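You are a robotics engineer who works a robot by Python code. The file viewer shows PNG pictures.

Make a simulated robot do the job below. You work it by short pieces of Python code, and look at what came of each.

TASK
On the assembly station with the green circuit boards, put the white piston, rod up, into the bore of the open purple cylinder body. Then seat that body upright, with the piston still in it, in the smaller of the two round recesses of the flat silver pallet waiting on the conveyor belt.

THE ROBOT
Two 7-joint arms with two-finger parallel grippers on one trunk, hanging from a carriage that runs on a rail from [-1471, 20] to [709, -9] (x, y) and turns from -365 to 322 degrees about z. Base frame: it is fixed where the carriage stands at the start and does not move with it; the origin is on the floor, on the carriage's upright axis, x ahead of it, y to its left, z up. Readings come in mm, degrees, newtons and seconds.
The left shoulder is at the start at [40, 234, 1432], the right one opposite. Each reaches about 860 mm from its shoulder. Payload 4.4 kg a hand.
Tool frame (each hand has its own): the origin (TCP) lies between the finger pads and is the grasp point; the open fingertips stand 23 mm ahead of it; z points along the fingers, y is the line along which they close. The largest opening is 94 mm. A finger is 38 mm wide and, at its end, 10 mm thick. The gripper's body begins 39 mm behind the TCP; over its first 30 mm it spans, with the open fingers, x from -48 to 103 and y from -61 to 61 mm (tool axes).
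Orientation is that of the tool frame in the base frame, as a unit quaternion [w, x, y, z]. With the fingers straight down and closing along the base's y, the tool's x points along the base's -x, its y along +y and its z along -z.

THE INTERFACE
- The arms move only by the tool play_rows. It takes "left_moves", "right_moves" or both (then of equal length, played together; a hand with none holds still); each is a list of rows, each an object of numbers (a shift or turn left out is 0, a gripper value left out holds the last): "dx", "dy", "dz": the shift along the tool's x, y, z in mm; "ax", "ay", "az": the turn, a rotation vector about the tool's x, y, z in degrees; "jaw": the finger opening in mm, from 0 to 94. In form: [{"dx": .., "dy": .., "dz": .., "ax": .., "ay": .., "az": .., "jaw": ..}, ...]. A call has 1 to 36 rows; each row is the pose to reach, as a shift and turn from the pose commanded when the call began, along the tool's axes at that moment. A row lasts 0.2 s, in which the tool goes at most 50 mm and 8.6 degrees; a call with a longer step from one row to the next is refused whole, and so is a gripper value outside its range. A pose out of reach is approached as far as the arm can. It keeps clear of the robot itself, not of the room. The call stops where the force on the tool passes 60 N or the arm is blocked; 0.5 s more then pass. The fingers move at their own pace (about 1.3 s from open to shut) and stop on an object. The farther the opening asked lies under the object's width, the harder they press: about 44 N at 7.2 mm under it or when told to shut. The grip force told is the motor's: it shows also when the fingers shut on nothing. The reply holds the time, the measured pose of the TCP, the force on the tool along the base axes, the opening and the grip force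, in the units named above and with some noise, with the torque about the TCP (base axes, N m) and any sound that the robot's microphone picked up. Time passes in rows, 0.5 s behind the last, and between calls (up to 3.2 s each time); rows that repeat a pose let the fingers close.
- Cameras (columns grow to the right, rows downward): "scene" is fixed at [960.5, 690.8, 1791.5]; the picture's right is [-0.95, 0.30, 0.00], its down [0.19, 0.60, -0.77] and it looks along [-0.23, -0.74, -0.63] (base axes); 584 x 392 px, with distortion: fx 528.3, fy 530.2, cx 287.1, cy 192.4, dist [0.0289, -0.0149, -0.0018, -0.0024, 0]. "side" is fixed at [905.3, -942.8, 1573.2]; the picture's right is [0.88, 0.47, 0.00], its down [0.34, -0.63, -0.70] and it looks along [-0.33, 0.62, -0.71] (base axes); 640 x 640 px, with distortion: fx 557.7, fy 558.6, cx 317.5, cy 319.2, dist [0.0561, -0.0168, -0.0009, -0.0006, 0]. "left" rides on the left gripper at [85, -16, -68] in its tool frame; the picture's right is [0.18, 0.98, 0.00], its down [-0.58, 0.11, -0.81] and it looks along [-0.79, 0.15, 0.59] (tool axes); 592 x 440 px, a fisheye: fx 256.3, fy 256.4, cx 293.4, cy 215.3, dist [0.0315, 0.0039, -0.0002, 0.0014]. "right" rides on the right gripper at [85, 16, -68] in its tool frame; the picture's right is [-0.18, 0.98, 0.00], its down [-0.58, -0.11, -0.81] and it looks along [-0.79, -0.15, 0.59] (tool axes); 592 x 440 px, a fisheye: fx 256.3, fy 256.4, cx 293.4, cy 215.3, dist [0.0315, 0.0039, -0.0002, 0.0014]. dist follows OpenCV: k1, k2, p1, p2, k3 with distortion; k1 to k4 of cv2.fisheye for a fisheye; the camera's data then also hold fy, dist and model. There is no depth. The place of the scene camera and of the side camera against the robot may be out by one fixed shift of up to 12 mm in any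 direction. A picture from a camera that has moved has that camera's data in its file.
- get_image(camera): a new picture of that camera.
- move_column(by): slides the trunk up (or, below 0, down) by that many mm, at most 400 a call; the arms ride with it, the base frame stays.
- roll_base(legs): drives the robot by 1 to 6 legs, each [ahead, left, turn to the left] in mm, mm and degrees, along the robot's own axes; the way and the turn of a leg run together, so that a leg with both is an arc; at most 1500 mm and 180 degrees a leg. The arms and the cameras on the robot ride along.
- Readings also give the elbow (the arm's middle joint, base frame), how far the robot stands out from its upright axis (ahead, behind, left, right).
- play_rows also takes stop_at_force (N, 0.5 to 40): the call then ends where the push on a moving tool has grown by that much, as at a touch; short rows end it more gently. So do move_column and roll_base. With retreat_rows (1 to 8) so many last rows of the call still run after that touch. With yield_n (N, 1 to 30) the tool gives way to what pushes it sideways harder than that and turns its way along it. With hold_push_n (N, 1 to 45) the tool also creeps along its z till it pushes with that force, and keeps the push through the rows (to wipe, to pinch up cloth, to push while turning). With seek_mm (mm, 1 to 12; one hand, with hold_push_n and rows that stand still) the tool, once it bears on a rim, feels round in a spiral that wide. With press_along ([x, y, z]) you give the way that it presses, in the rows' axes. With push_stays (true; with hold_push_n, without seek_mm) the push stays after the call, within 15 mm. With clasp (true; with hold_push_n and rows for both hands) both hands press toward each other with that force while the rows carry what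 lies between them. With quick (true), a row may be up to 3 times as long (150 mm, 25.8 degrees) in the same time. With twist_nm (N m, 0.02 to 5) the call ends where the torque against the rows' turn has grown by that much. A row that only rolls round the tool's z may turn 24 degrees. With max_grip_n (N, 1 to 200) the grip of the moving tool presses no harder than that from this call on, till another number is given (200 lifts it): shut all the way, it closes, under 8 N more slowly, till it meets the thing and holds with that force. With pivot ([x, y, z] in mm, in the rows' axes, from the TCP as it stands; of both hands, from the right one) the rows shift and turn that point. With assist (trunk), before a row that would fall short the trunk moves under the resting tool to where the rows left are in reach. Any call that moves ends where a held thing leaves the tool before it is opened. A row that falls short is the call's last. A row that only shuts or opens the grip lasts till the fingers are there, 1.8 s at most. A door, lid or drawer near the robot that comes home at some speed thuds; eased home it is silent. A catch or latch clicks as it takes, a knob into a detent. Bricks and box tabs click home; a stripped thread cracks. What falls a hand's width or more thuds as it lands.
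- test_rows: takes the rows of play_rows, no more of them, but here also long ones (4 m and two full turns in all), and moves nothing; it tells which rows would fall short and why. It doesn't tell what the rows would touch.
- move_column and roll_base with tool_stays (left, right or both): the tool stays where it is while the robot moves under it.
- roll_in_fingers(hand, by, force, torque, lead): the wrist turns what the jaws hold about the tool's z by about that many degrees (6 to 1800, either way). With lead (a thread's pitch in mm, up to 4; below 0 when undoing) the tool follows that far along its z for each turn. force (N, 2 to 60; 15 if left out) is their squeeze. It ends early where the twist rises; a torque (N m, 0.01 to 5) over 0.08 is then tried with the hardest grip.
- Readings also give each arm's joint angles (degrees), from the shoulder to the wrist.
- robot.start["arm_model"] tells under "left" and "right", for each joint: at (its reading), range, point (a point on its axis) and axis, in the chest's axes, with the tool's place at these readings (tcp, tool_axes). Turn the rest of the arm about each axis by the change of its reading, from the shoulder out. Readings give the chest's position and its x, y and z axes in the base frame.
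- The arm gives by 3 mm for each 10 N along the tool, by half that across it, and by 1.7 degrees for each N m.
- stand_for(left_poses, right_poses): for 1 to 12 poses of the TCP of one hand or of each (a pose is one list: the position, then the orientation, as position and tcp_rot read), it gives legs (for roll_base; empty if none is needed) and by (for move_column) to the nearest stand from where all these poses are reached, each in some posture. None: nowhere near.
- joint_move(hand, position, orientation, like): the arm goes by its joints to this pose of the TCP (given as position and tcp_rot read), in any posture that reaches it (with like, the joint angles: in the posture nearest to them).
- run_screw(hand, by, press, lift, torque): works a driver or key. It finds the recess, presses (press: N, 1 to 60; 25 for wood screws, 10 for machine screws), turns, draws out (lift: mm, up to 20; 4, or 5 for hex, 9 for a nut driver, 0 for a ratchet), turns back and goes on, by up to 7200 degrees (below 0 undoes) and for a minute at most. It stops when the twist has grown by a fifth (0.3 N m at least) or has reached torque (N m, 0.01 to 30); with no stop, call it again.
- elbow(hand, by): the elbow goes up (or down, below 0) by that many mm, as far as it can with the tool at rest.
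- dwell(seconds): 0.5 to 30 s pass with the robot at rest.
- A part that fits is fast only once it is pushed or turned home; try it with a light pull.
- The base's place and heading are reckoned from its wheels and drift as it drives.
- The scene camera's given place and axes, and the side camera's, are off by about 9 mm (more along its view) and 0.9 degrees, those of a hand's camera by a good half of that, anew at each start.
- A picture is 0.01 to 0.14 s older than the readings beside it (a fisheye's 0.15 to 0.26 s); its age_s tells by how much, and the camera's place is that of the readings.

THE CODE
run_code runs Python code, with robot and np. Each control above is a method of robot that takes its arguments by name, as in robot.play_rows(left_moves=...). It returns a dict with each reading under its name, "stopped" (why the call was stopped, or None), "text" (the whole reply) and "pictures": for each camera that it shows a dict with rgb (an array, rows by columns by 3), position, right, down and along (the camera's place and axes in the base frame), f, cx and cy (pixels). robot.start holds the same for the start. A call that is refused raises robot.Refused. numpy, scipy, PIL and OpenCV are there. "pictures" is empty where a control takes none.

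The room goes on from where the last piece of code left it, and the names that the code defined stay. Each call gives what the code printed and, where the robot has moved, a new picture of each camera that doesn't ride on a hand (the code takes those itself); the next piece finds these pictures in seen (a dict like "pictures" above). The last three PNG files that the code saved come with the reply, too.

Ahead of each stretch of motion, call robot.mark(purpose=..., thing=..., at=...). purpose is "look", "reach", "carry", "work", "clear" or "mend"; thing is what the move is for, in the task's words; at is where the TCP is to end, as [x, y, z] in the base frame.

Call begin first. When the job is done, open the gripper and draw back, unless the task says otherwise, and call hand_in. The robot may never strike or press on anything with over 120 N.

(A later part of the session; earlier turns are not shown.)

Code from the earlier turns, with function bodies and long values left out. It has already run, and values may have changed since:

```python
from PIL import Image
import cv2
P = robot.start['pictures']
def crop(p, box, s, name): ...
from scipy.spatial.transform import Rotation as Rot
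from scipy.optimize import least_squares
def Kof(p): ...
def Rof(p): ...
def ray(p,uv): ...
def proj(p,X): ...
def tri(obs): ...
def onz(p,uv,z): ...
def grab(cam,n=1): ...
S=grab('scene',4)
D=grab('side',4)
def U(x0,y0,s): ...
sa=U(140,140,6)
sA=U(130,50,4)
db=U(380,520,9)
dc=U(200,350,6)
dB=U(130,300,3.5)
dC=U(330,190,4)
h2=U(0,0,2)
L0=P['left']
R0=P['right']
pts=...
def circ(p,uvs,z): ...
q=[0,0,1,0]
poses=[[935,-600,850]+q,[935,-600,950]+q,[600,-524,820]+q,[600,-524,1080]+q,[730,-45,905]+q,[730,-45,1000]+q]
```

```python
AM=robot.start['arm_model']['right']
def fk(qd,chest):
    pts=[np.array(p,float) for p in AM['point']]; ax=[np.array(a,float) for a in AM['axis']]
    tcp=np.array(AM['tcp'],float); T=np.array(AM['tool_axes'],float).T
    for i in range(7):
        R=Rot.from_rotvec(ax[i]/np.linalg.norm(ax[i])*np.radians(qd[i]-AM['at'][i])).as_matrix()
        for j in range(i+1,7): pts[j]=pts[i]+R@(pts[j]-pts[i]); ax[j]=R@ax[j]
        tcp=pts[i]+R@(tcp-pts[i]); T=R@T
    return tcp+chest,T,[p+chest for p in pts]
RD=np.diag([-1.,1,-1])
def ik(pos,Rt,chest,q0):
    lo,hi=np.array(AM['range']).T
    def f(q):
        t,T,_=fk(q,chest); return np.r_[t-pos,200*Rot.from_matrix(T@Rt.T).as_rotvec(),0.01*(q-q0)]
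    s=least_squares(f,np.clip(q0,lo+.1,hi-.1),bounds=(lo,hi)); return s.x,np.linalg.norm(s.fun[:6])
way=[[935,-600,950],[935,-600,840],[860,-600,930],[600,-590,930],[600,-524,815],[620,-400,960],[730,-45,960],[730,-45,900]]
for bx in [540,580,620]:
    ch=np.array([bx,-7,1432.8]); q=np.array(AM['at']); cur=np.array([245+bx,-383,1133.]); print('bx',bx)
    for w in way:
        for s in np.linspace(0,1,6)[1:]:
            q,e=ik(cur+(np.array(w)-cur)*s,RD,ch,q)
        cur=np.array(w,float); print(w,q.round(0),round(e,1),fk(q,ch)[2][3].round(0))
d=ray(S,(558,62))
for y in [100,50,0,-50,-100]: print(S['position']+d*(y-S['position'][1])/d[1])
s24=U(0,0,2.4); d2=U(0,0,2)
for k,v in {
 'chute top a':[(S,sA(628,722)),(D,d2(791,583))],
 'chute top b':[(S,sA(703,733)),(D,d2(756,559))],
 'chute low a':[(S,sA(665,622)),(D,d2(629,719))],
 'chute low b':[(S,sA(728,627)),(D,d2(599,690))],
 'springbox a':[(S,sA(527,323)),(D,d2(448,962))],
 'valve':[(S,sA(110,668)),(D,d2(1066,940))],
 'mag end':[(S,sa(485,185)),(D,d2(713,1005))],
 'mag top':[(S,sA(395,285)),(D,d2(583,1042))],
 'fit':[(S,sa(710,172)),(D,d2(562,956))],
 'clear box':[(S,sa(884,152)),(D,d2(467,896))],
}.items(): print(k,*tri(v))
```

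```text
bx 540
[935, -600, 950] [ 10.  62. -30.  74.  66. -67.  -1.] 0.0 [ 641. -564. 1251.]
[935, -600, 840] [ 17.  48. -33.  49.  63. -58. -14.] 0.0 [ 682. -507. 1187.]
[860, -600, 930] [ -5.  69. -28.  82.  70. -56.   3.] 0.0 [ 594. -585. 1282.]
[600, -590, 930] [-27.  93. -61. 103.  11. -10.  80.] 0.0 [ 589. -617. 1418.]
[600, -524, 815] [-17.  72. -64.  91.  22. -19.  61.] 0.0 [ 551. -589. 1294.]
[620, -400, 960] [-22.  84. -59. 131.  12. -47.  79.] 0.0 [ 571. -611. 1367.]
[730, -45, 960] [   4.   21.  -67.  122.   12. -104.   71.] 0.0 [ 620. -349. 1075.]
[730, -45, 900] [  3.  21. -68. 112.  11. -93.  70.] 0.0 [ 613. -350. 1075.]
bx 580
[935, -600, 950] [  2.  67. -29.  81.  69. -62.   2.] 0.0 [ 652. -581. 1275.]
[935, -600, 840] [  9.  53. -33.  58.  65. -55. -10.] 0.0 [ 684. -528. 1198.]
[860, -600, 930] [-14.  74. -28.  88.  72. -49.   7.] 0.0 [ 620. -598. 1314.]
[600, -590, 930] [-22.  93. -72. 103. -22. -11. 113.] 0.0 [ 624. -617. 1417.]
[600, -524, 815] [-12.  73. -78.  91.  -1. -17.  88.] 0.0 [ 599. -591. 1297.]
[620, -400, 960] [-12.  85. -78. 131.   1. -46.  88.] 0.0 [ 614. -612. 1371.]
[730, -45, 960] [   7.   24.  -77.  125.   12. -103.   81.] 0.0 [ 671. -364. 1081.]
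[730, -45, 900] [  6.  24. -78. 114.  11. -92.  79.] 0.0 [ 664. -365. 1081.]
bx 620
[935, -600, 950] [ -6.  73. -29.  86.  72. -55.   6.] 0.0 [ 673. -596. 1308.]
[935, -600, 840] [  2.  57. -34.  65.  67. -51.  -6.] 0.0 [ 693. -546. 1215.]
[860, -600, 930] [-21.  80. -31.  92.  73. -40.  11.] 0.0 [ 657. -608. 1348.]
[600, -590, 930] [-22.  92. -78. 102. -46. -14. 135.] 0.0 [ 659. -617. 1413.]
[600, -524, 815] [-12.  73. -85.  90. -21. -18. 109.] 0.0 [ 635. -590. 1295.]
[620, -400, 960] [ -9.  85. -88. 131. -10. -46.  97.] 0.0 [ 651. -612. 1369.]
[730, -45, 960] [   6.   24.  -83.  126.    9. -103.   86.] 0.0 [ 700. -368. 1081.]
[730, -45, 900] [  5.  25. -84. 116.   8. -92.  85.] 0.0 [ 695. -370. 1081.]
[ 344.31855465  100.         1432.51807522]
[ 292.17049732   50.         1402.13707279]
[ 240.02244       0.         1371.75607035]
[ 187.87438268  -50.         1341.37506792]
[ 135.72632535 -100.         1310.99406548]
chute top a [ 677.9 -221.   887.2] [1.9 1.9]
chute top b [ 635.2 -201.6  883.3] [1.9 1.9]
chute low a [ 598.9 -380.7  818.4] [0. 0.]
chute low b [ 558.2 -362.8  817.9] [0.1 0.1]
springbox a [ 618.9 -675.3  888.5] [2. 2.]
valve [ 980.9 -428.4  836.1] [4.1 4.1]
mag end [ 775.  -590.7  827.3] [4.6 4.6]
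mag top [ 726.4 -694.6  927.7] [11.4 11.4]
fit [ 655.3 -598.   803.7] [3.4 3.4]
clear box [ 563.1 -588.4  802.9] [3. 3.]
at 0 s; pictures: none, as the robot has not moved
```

```python
def qR(q): return Rot.from_quat([q[1],q[2],q[3],q[0]]).as_matrix()
R0=grab('right',6)
st=robot.start
T=qR(st['right_tcp_rot']); tp=np.array(st['right_position'])
print('cam in tool',T.T@(R0['position']-tp), (Rof(R0)@T).round(4))
def toolcam(p,tp,T):
    c=dict(p); c['position']=T.T@(p['position']-tp)
    for k in ['right','down','along']: c[k]=T.T@p[k]
    return c
C0=toolcam(R0,tp,T)
from PIL import ImageDraw
def over(p,box,s,name,pts=(),gamma=1.0,lines=()):
    a=p['rgb'] if isinstance(p,dict) else p
    a=(255*(a/255.)**gamma).astype(np.uint8)
    im=Image.fromarray(a).crop(box); im=im.resize((int(im.width*s),int(im.height*s)),Image.BICUBIC); d=ImageDraw.Draw(im)
    f=lambda u:((u[0]-box[0]+.5)*s-.5,(u[1]-box[1]+.5)*s-.5)
    for u in pts:
        x,y=f(u); d.line([x-6,y,x+6,y],fill=(255,0,0)); d.line([x,y-6,x,y+6],fill=(255,0,0))
    for l in lines: d.line([f(u) for u in l],fill=(255,60,0))
    im.save(name)
F=[[sx*19,sy*47,23] for sy in(-1,1) for sx in (1,-1)]
uv=proj(C0,F);print(uv)
over(R0,(110,130,250,290),7,'a.png',uv,0.6)
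over(R0,(370,105,510,265),7,'b.png',uv,0.6)
```

```text
cam in tool [ 86.23085474  15.27263085 -69.47263085] [[-1.858e-01  9.826e-01  8.000e-04]
 [-5.825e-01 -1.094e-01 -8.055e-01]
 [-7.913e-01 -1.501e-01  5.927e-01]]
[[193.76113717 156.85835111]
 [222.83747641 204.47425712]
 [393.05422284 126.87901219]
 [386.71446099 184.68249636]]
at 0 s; pictures: a.png, b.png
```

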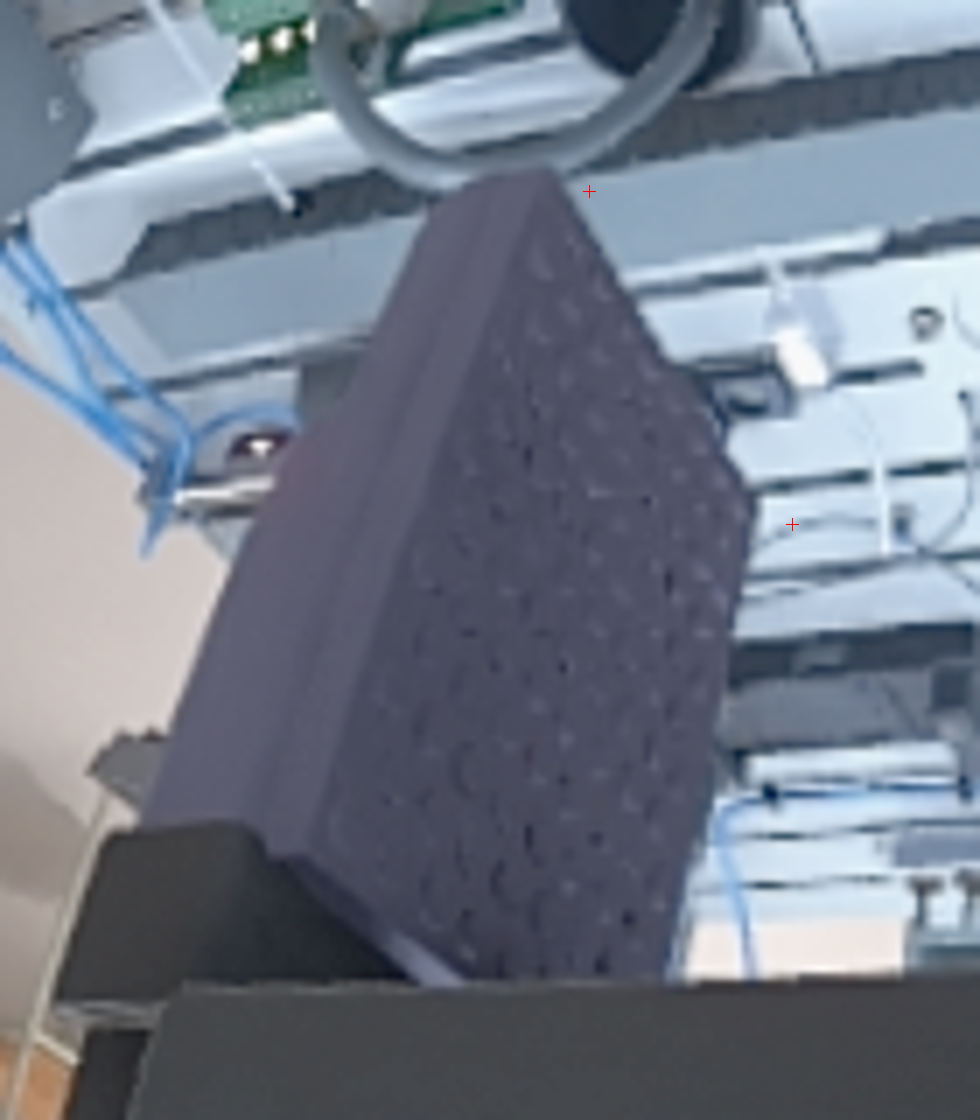

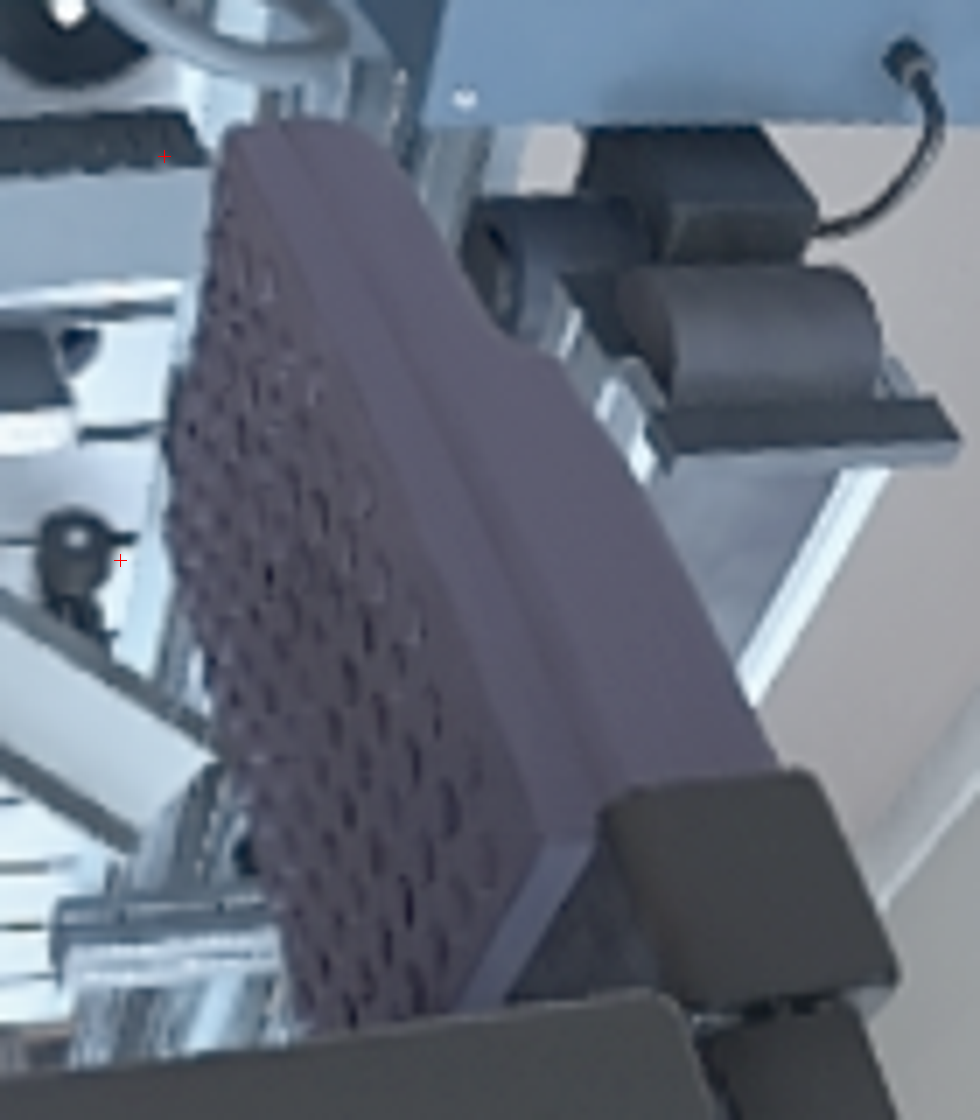

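```python
for i in range(5):
    p=robot.get_image(camera='right')['pictures']['right']; print(p['position'],p['along'],p['right'],p['age_s'])
print(P['right']['position'])
print(fk(st['right_joint angles'],np.array(st['chest position']))[0], st['right_position'], st['right_tcp_rot'])
```

```text
[ 158.8 -361.  1202. ] [ 0.7928 -0.1485 -0.5911] [ 1.838e-01  9.830e-01 -5.000e-04] 0.233
[ 158.8 -361.  1202. ] [ 0.7928 -0.1485 -0.5911] [ 1.838e-01  9.830e-01 -5.000e-04] 0.233
[ 158.8 -361.  1202. ] [ 0.7928 -0.1485 -0.5911] [ 1.838e-01  9.830e-01 -5.000e-04] 0.233
[ 158.8 -361.  1202. ] [ 0.7928 -0.1485 -0.5911] [ 1.838e-01  9.830e-01 -5.000e-04] 0.233
[ 158.8 -361.  1202. ] [ 0.7928 -0.1485 -0.5911] [ 1.838e-01  9.830e-01 -5.000e-04] 0.233
[ 158.8 -361.  1202. ]
[ 244.99039974 -375.49066128 1133.47087668] [245.2, -376.1, 1132.7] [0.001, -0.001, 1.0, 0.0]
at 0 s; pictures: none, as the robot has not moved
```

```python
robot.mark(purpose='reach',thing='white piston',at=[935,-600,845])
r=robot.roll_base(legs=[[570,-7.6,0]])
print(r['text'])
views=[]
def snap(r,tag):
    p=robot.get_image(camera='right')['pictures']['right']; p=dict(p)
    p['tp']=np.array(r['right_position'],float); p['T']=qR(r['right_tcp_rot']); p['w']=r['right_width']; p['tag']=tag; p['r']={k:v for k,v in r.items() if k!='pictures'}
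    views.append(p); print(tag,len(views)-1,'cam in tool',(p['T'].T@(p['position']-p['tp'])).round(1)); return p
V0=snap(r,'after roll')
crop(V0,(0,0,592,440),2,'a.png')
L1=robot.get_image(camera='left')['pictures']['left']
crop(L1,(0,0,592,440),2,'b.png')
```

```text
time_s: 3.5
left_position: [1019.8, -32.9, 1105.7]
left_tcp_rot: [0.0, -0.004, 1.0, 0.0]
left_ft_force: [-0.3, 0.0, 0.1]
left_wrist_torque: [-0.01, -0.04, 0.0]
left_width: 93.9
left_grasp_force: 0.1
left_joint angles: [40.4, 4.9, -55.2, 97.1, 38.6, -114.0, 64.2]
left_elbow: [867.2, 232.4, 1159.1]
right_position: [817.3, -381.5, 1133.8]
right_tcp_rot: [0.0, -0.003, 1.0, 0.0]
right_ft_force: [0.4, -0.2, 0.6]
right_wrist_torque: [-0.01, 0.02, 0.04]
right_width: 94.1
right_grasp_force: 0.0
right_joint angles: [-13.3, 95.8, -23.6, 143.2, 62.1, -64.1, 59.1]
right_elbow: [648.7, -615.5, 1447.6]
trunk travel left (down, up): [-569.0, 201.0]
robot x, y, heading: [569.9, -6.9, 0.3]
stands out: [500.0, 94.0, 310.0, 683.0]
chest position: [569.9, -8.0, 1432.3]
chest axes: [[1.0, 0.0064, 0.0002], [-0.0064, 1.0, 0.0001], [-0.0002, -0.0001, 1.0]]
after roll 0 cam in tool [ 85.6  15.8 -66.5]
at 4 s; pictures: scene, side, a.png, b.png
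```

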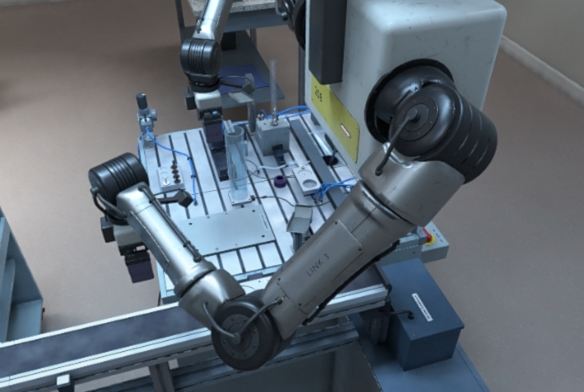

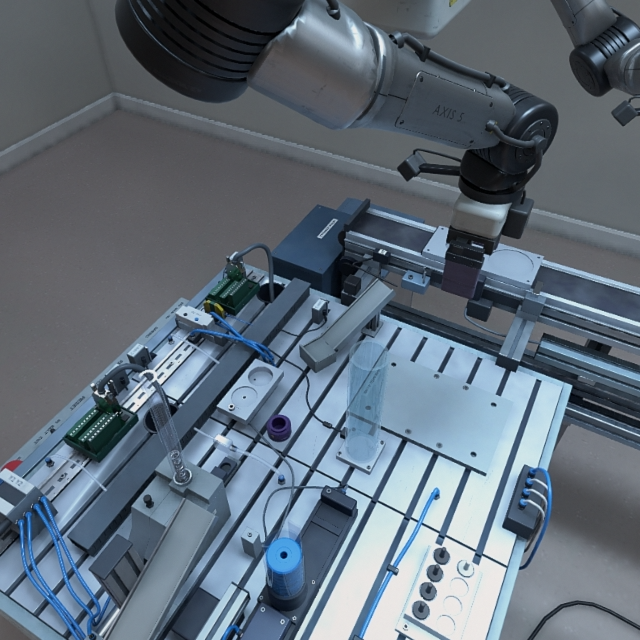

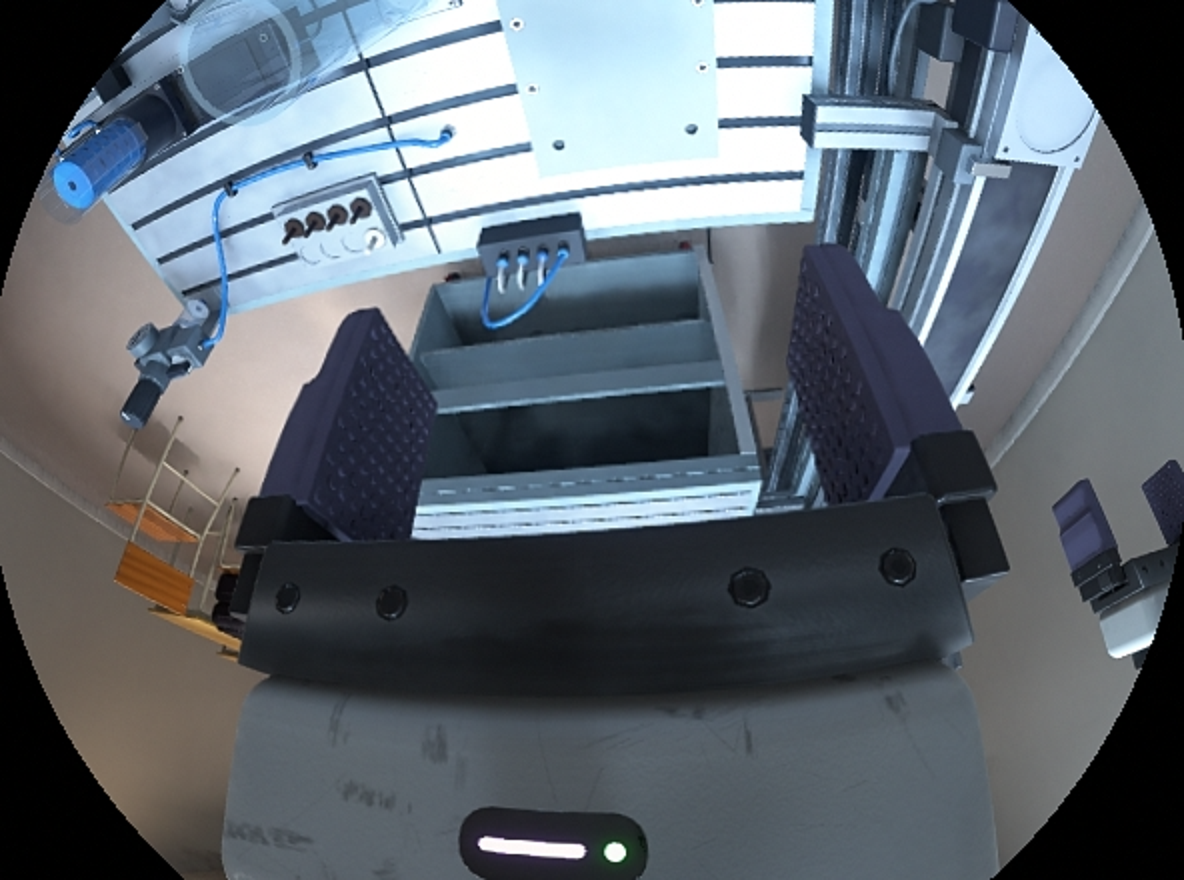

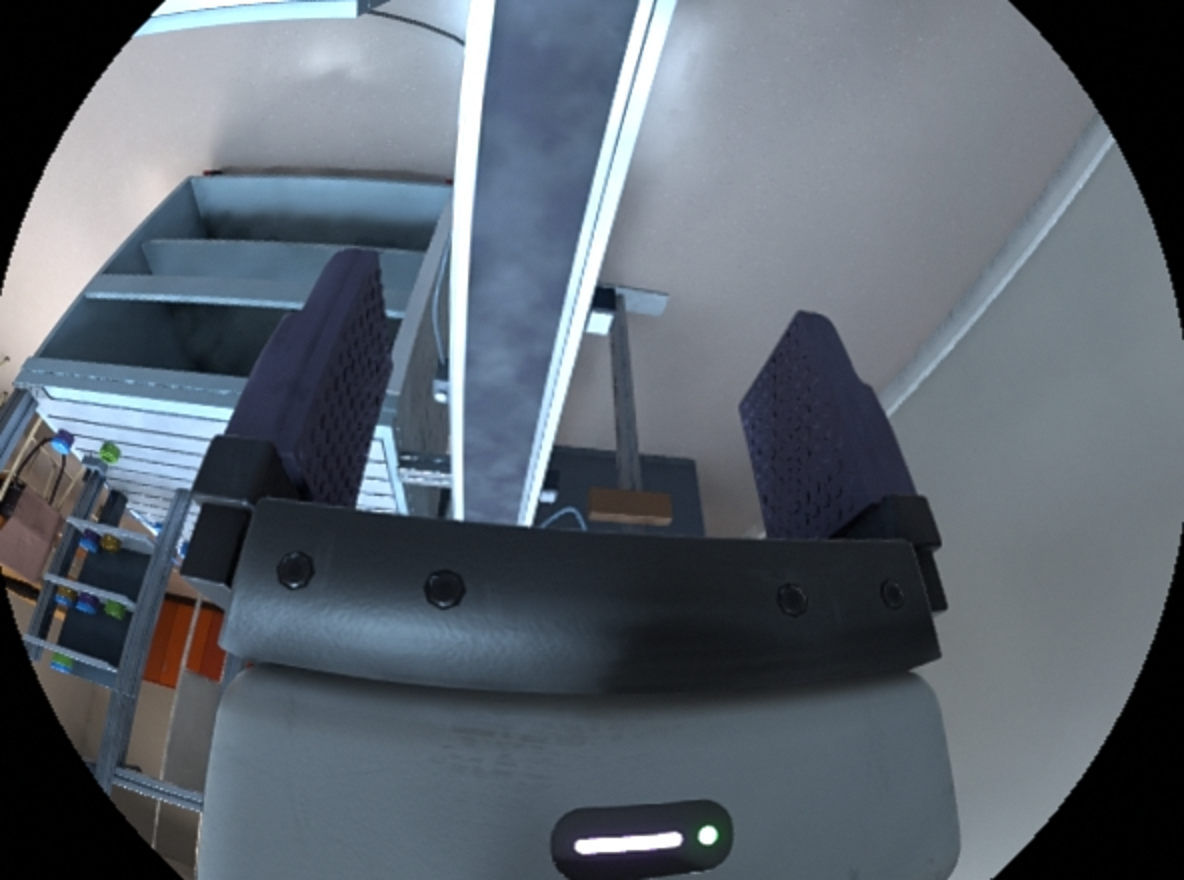

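```python
print(tri([(V0,h2(375,237)),(D,db(771,436))]), onz(V0,h2(375,237),807))
print(tri([(V0,h2(559,145)),(R0,h2(617,491))]),tri([(V0,h2(691,129)),(R0,h2(703,485))]))
TC=Rot.from_euler('z',0.35,degrees=True).as_matrix()@RD
cmd=np.array([817.3,-381.7,1133.0]); jaw=94.
def bez(pts,t):
    p=[np.array(a,float) for a in pts]
    while len(p)>1: p=[a*(1-t)+b*t for a,b in zip(p[:-1],p[1:])]
    return p[0]
def path(ctrl,n):
    dense=np.array([bez([cmd]+list(ctrl),t) for t in np.linspace(0,1,400)])
    return retime(dense,n)
def retime(dense,n):
    s=np.r_[0,np.cumsum(np.linalg.norm(np.diff(dense,axis=0),axis=1))]
    u=np.linspace(0,1,n+1)[1:]; u=(3*u**2-2*u**3)*s[-1]
    return np.array([np.interp(u,s,dense[:,k]) for k in range(3)]).T
def rows_of(W,j=None):
    out=[]
    for i,w in enumerate(W):
        d=TC.T@(w-cmd); row=dict(dx=float(d[0]),dy=float(d[1]),dz=float(d[2]))
        if j is not None: row['jaw']=float(j if np.isscalar(j) else j[i])
        out.append(row)
    return out
def short(r): print({k:v for k,v in r.items() if k.startswith('right') or k in('stopped','time_s','chest position') or 'sound' in k or 'heard' in k})
log=[]
def play(W,j=None,**kw):
    global cmd
    r=robot.play_rows(right_moves=rows_of(W,j),**kw)
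    if r['stopped'] is None: cmd=np.array(W[-1],float)
    else: cmd=np.array(r['right_position'],float)
    log.append((cmd.copy(),{k:v for k,v in r.items() if k!='pictures'}))
    print('cmd',cmd.round(2)); print('\n'.join(l for l in r['text'].split('\n') if not l.startswith(('left','stands','chest axes','robot x')))); return r
W=path([[935,-560,1120],[933,-600,1010],[933,-600,915]],14)
print(W.round(0)); print(robot.test_rows(right_moves=rows_of(W,30))['text'])
print(robot.test_rows(right_moves=rows_of(list(W)+[np.array([933,-600,835.])],30))['text'])
```

```text
(array([ 937.1, -597.9,  805.3]), array([6., 6.])) [ 930.24096291 -598.46665785  807.        ]
(array([ 893.8, -433.8,  782.5]), array([14.9, 14.9])) (array([ 893.8, -308.5,  788.3]), array([1.5, 1.5]))
[[ 820. -386. 1133.]
 [ 829. -399. 1131.]
 [ 841. -419. 1129.]
 [ 857. -444. 1123.]
 [ 874. -472. 1115.]
 [ 892. -503. 1101.]
 [ 908. -533. 1080.]
 [ 920. -559. 1053.]
 [ 928. -579. 1021.]
 [ 931. -591.  988.]
 [ 933. -597.  959.]
 [ 933. -599.  936.]
 [ 933. -600.  920.]
 [ 933. -600.  915.]]
every row is in reach
every row is in reach
at 4 s; pictures: scene, side
```

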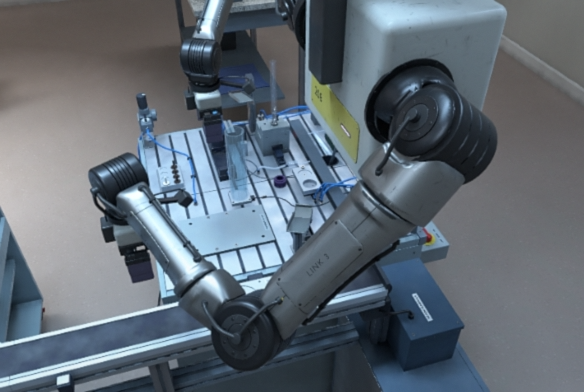

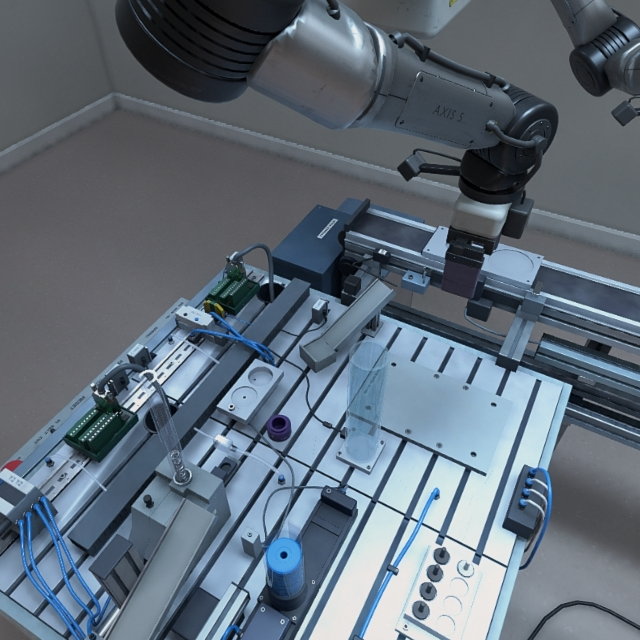

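```python
V0['cmd']=cmd.copy()
robot.mark(purpose='reach',thing='white piston',at=[933,-600,845])
r=play(W,np.linspace(94,24,len(W)+1)[1:].clip(24,94)*0+np.maximum(24,94-10*np.arange(1,len(W)+1)))
V1=snap(r,'above piston'); V1['cmd']=cmd.copy()
crop(V1,(0,0,592,440),2,'a.png')
over(V1,(200,40,380,220),6,'b.png')
```

```text
cmd [ 933. -600.  915.]
time_s: 6.7
right_position: [934.5, -600.7, 913.0]
right_tcp_rot: [0.0, -0.003, 1.0, -0.001]
right_ft_force: [-0.1, -0.2, -0.9]
right_wrist_torque: [0.01, 0.0, 0.06]
right_width: 23.7
right_grasp_force: 0.0
right_joint angles: [3.1, 60.4, -26.0, 73.4, 64.8, -62.7, -2.7]
right_elbow: [652.6, -561.5, 1235.6]
right joints allow a turn about the tool's z of: [260.0, -170.0]
trunk travel left (down, up): [-569.0, 201.0]
chest position: [570.2, -8.0, 1432.3]
above piston 1 cam in tool [ 85.6  16.6 -69.5]
at 7 s; pictures: scene, side, a.png, b.png
```

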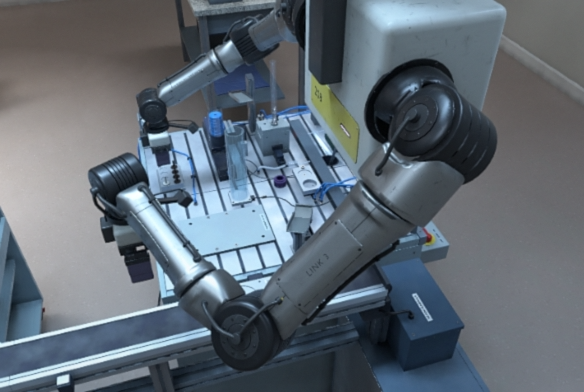

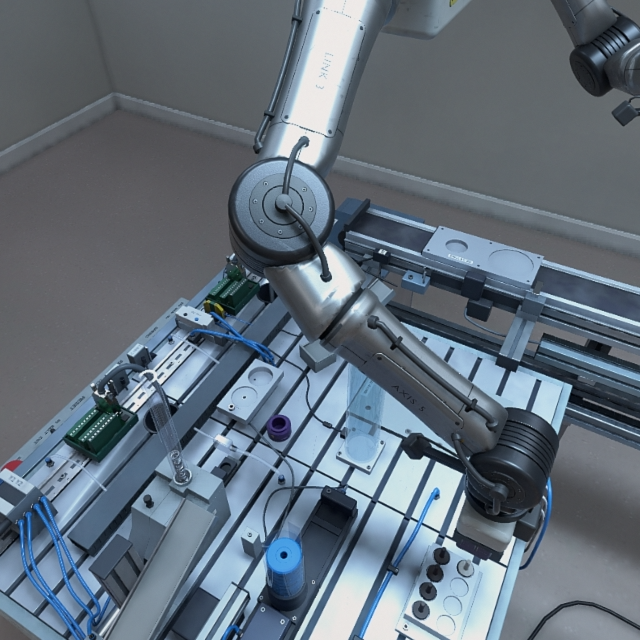

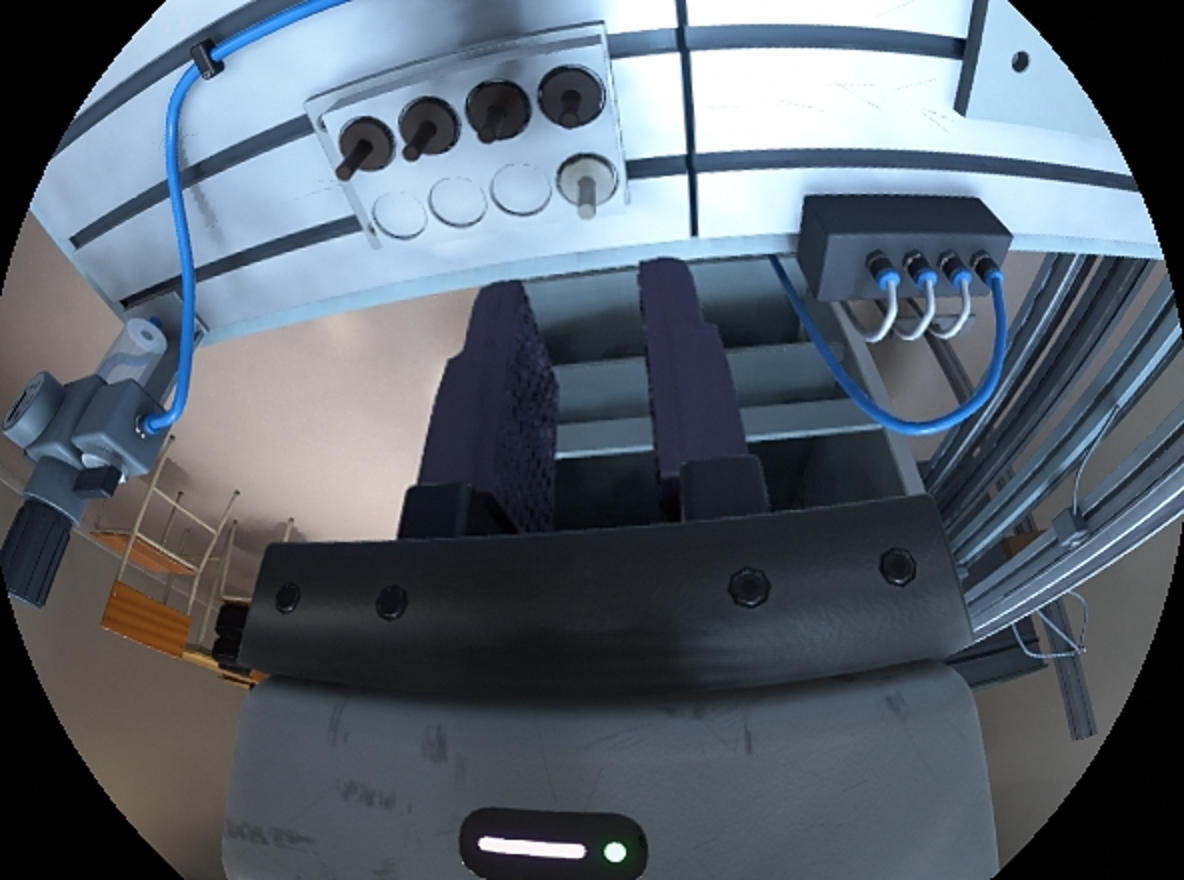

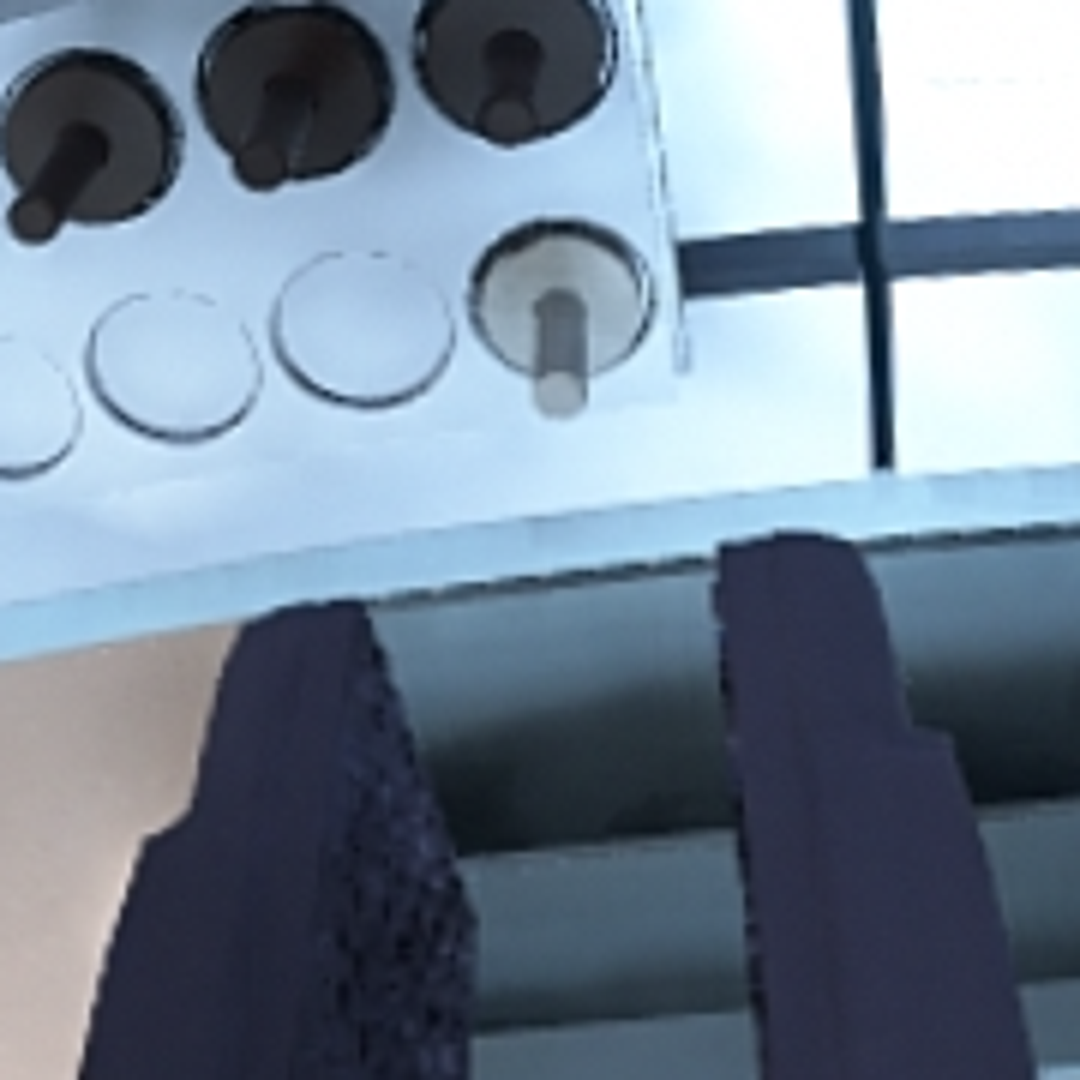

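```python
over(V0,(130,75,210,145),14,'a.png',gamma=0.8)
over(V1,(145,0,325,130),7,'b.png',gamma=0.7)
over(V1,(190,110,400,280),6,'c.png',gamma=0.55)
```

```text
at 7 s; pictures: a.png, b.png, c.png
```

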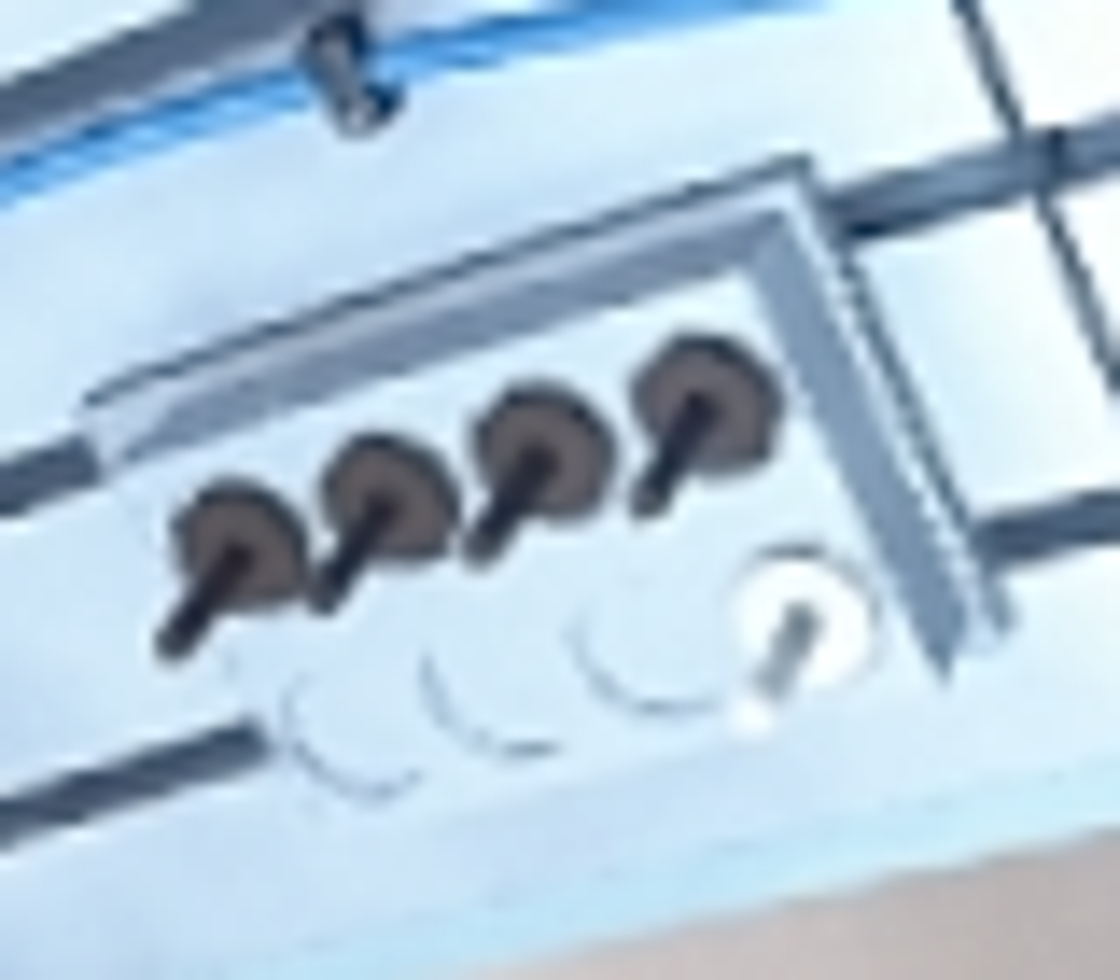

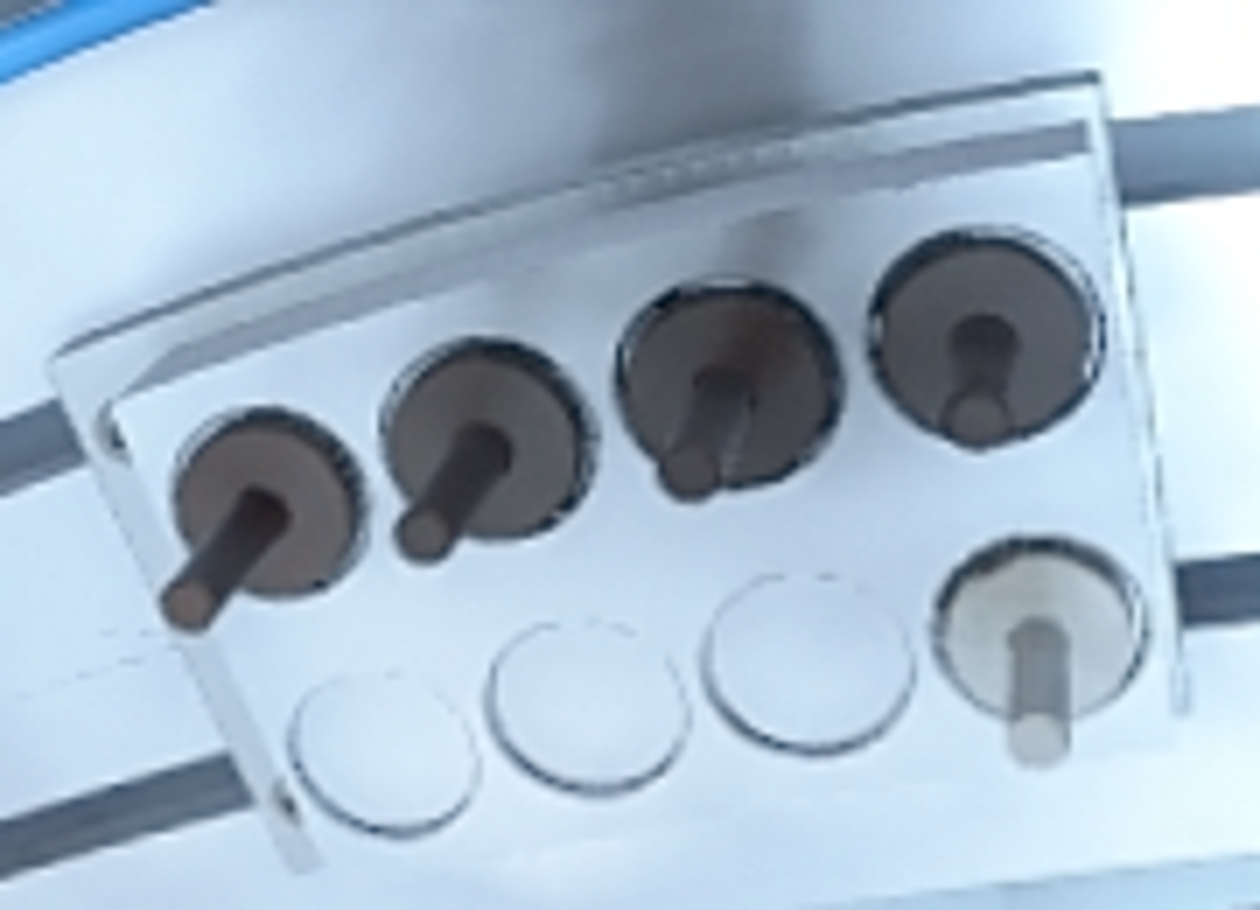

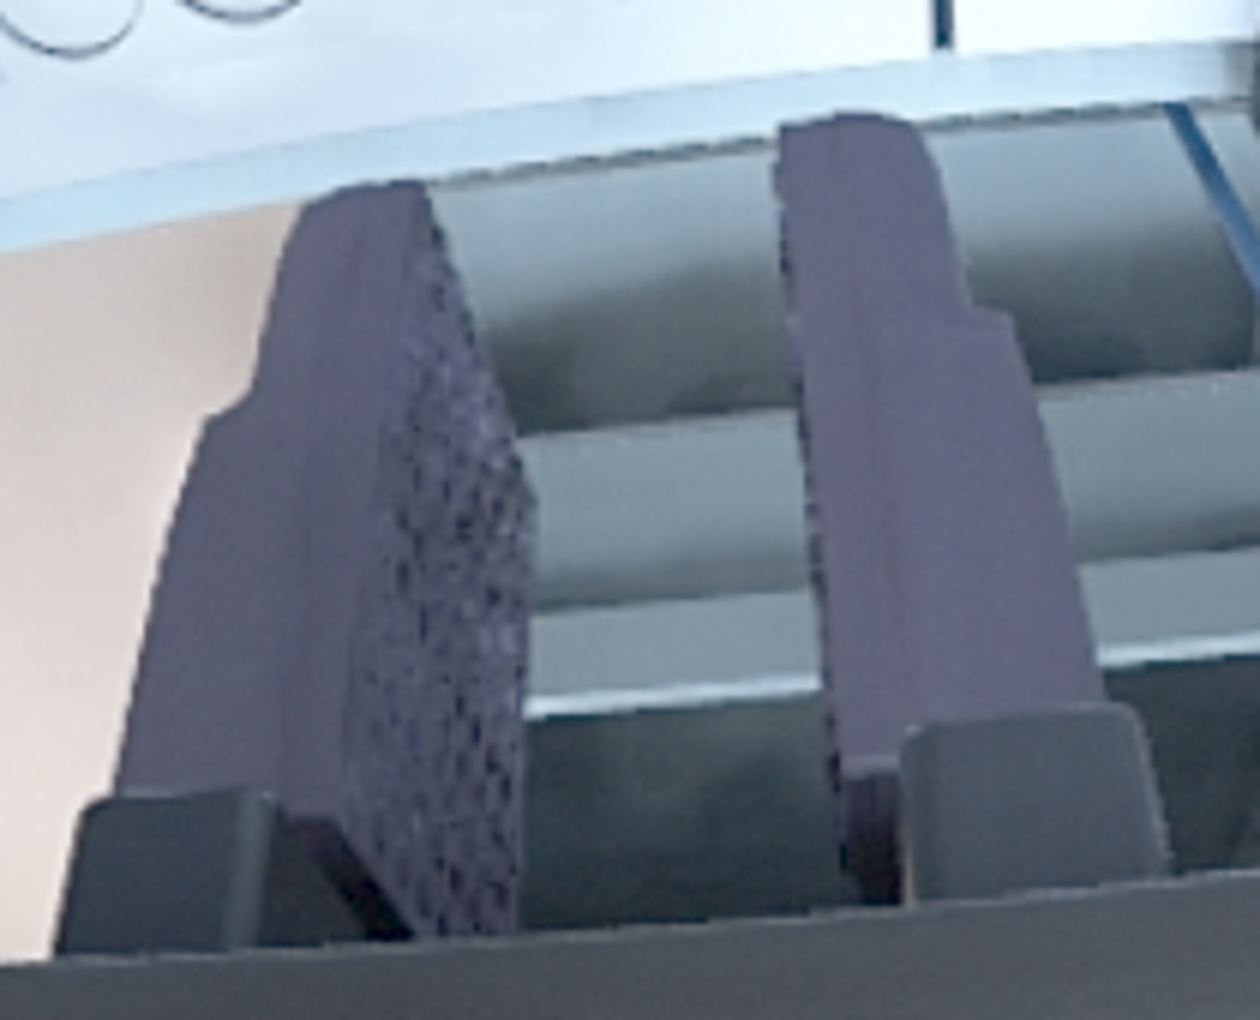

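```python
fa=U(110,130,7); fb=U(370,105,7); fc=U(190,110,6); a0=U(130,75,14); b1=U(145,0,7)
CN=np.array([85.,16,-68])
RN=np.mean([Rof(v)@v['T'] for v in views],0); u,s,vt=np.linalg.svd(RN); RN=u@vt
al=np.array([-0.7929,-0.1485,0.5909]); rt=np.array([-0.184,0.983,0]); al/=np.linalg.norm(al); rt-=al*(al@rt); rt/=np.linalg.norm(rt)
RN=np.array([rt,np.cross(al,rt),al]); print(RN.round(4))
fobs=[(94.1,-1,1,'tip',fa(548,166),.5),(94.1,-1,-1,'tip',fa(757,497),.7),(94.1,1,1,'tip',fb(226,130),.5),(94.1,1,-1,'tip',fb(165,495),2),
(94.1,-1,1,'rear',fa(308,857),.7),(94.1,1,1,'rear',fb(545,840),.7),
(23.7,-1,1,'tip',fc(425,180),.5),(23.7,-1,-1,'tip',fc(538,495),.7),(23.7,1,1,'tip',fc(778,128),.5),(23.7,-1,1,'rear',fc(335,818),1),(23.7,1,1,'rear',fc(842,757),1)]
feat={
'wtop':[(0,a0(755,715)),(1,b1(1038,740))],
'wbase':[(0,a0(803,621)),(1,b1(1040,643))],
'b1':[(0,a0(648,503)),(1,b1(976,420))],
'b2':[(0,a0(483,550)),(1,b1(689,471))],
'b3':[(0,a0(321,598)),(1,b1(424,536))],
'b4':[(0,a0(172,644)),(1,b1(188,606))],
'trayc':[(0,a0(738,268)),(1,b1(1088,153))],
'basec':[(0,a0(806,155)),(1,b1(1099,70))],
'hole':[(0,h2(559,145)),(1,h2(1020.5,61))],
'seam':[(0,h2(440,253)),(1,h2(695,236))],
'valvec':[(0,h2(478,245)),(1,h2(824,234))],
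'reg':[(0,h2(204,346)),(1,h2(148,424))],
}
def basepose(v):
    T=Rof(v).T@RN; return v['position']-T@CN,T
def mkcam(tp,T,dp,dr):
    c={k:V0[k] for k in('f','fy','cx','cy','dist','model')}
    R=RN@Rot.from_rotvec(dr).as_matrix().T@T.T
    c['position']=tp+T@(CN+dp); c['right'],c['down'],c['along']=R; return c
def BA(verbose=True,extra=None):
    global cal,cams,X3,CT
    names=list(feat); nv=len(views)
    x0=np.r_[np.zeros(6),0,19,23,-27,np.zeros(6*nv),np.concatenate([tri([(views[i],uv) for i,uv in feat[n]])[0] for n in names])]
    def unpack(x):
        cs=[]
        for i,v in enumerate(views):
            tp,T=basepose(v); e=x[10+6*i:16+6*i]
            T2=Rot.from_rotvec(e[3:]).as_matrix()@T
            c=mkcam(tp+e[:3],T2,x[:3],x[3:6]); c['tp']=tp+e[:3]; c['T']=T2; c['rgb']=v['rgb']; cs.append(c)
        return cs,dict(zip(names,x[10+6*nv:].reshape(-1,3))),mkcam(np.zeros(3),np.eye(3),x[:3],x[3:6])
    def f(x,show=False):
        cs,X,ct=unpack(x)
        res=[x[:3]/3.5,x[3:6]/np.radians(.4),[x[6]/3,(x[7]-19)/.5,(x[8]-23)/.4,(x[9]+27)/10]]
        e=x[10:10+6*nv].reshape(-1,6); res+=[(e[:,:3]/.5).ravel(),(e[:,3:]/np.radians(.1)).ravel()]
        for w,sy,sx,k,uv,sg in fobs:
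            d=proj(ct,[sx*x[7],sy*(w+x[6])/2,x[8] if k=='tip' else x[9]])-uv; res.append(d/sg)
            if show: print(w,sy,sx,k,d.round(1))
        for n in names:
            ds=[proj(cs[i],X[n])-uv for i,uv in feat[n]]; res+=[d/.4 for d in ds]
            if show: print(n,X[n].round(1),np.round(ds,1).tolist())
        if extra: res.append(extra(X))
        return np.concatenate(res)
    s=least_squares(f,x0,loss='soft_l1',f_scale=2,x_scale='jac'); f(s.x,verbose)
    cal=s.x[:10]; cams,X3,CT=unpack(s.x)
    print('dp',cal[:3].round(2),'dr',np.degrees(cal[3:6]).round(2),'g,hw,tip,rear',cal[6:].round(2))
    for c,v in zip(cams,views): print(v['tag'],c['tp'].round(1),'cmd',v.get('cmd'))
BA(extra=lambda X:(X['wtop']-X['wbase'])[:2]/.2)
```

```text
[[-0.1841  0.9829  0.    ]
 [-0.5808 -0.1087 -0.8067]
 [-0.7929 -0.1485  0.5909]]
94.1 -1 1 tip [0.6 0.3]
94.1 -1 -1 tip [-0.2  0.1]
94.1 1 1 tip [ 0.  -0.4]
94.1 1 -1 tip [0.6 4.8]
94.1 -1 1 rear [ 0.  -0.5]
94.1 1 1 rear [-0.1 -0. ]
23.7 -1 1 tip [-0.2 -0.2]
23.7 -1 -1 tip [-0.6  0.6]
23.7 1 1 tip [-0.1 -0.2]
23.7 -1 1 rear [ 0.4 -0.6]
23.7 1 1 rear [0.5 2.1]
wtop [ 938.5 -603.   826.7] [[-0.0, -0.1], [0.0, 0.0]]
wbase [ 938.5 -603.   805.6] [[0.0, 0.1], [-0.0, -0.1]]
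b1 [ 905.9 -602.6  826.3] [[0.0, 0.1], [-0.0, -0.0]]
b2 [ 905.7 -628.1  825.4] [[-0.0, -0.0], [0.0, 0.0]]
b3 [ 905.2 -653.3  826. ] [[0.1, 0.1], [-0.0, -0.0]]
b4 [ 905.5 -679.7  824.3] [[0.1, 0.1], [-0.0, -0.0]]
trayc [ 889.  -589.9  802.8] [[0.2, 0.2], [-0.0, -0.1]]
basec [ 885.3 -587.8  778.3] [[-0.1, -0.1], [0.0, 0.0]]
hole [ 897.3 -421.3  786.9] [[-0.1, -0.3], [0.0, 0.2]]
seam [ 986.8 -561.1  776.3] [[-0.0, -0.3], [0.0, 0.1]]
valvec [ 971.  -510.7  805.2] [[0.0, 0.4], [0.0, -0.2]]
reg [ 963.9 -815.7  868.9] [[-0.4, -0.3], [0.2, 0.1]]
dp [-4.42 -2.43  2.79] dr [ 0.19 -0.22 -0.2 ] g,hw,tip,rear [  1.45  17.7   22.97 -28.05]
after roll [ 816.7 -381.4 1132.2] cmd [ 817.3 -381.7 1133. ]
above piston [ 933.8 -600.   914.4] cmd [ 933. -600.  915.]
at 7 s; pictures: none, as the robot has not moved
```

```python
robot.mark(purpose='reach',thing='white piston',at=[938,-603,842])
r=play(path([[938,-603,895],[938,-603,863]],6))
V2=snap(r,'near piston'); V2['cmd']=cmd.copy()
crop(V2,(0,0,592,440),2,'a.png')
c=mkcam(*basepose(V2),cal[:3],cal[3:6])
over(V2,(100,30,350,230),5,'b.png',pts=[proj(c,X) for X in X3.values()],gamma=0.7)
over(V2,(250,100,350,200),11,'c.png',gamma=0.8)
```

```text
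cmd [ 938. -603.  863.]
time_s: 8.4
right_position: [939.2, -604.6, 863.2]
right_tcp_rot: [0.0, -0.003, 1.0, -0.001]
right_ft_force: [0.2, 0.1, 0.4]
right_wrist_torque: [0.01, 0.01, -0.04]
right_width: 23.7
right_grasp_force: 0.1
right_joint angles: [7.8, 53.4, -28.1, 61.1, 62.7, -59.4, -9.5]
right_elbow: [673.9, -529.7, 1207.3]
right joints allow a turn about the tool's z of: [250.0, -160.0]
trunk travel left (down, up): [-569.0, 201.0]
chest position: [570.2, -8.1, 1432.3]
near piston 2 cam in tool [ 87.6  15.9 -68.3]
at 8 s; pictures: scene, side, a.png, b.png, c.png
```

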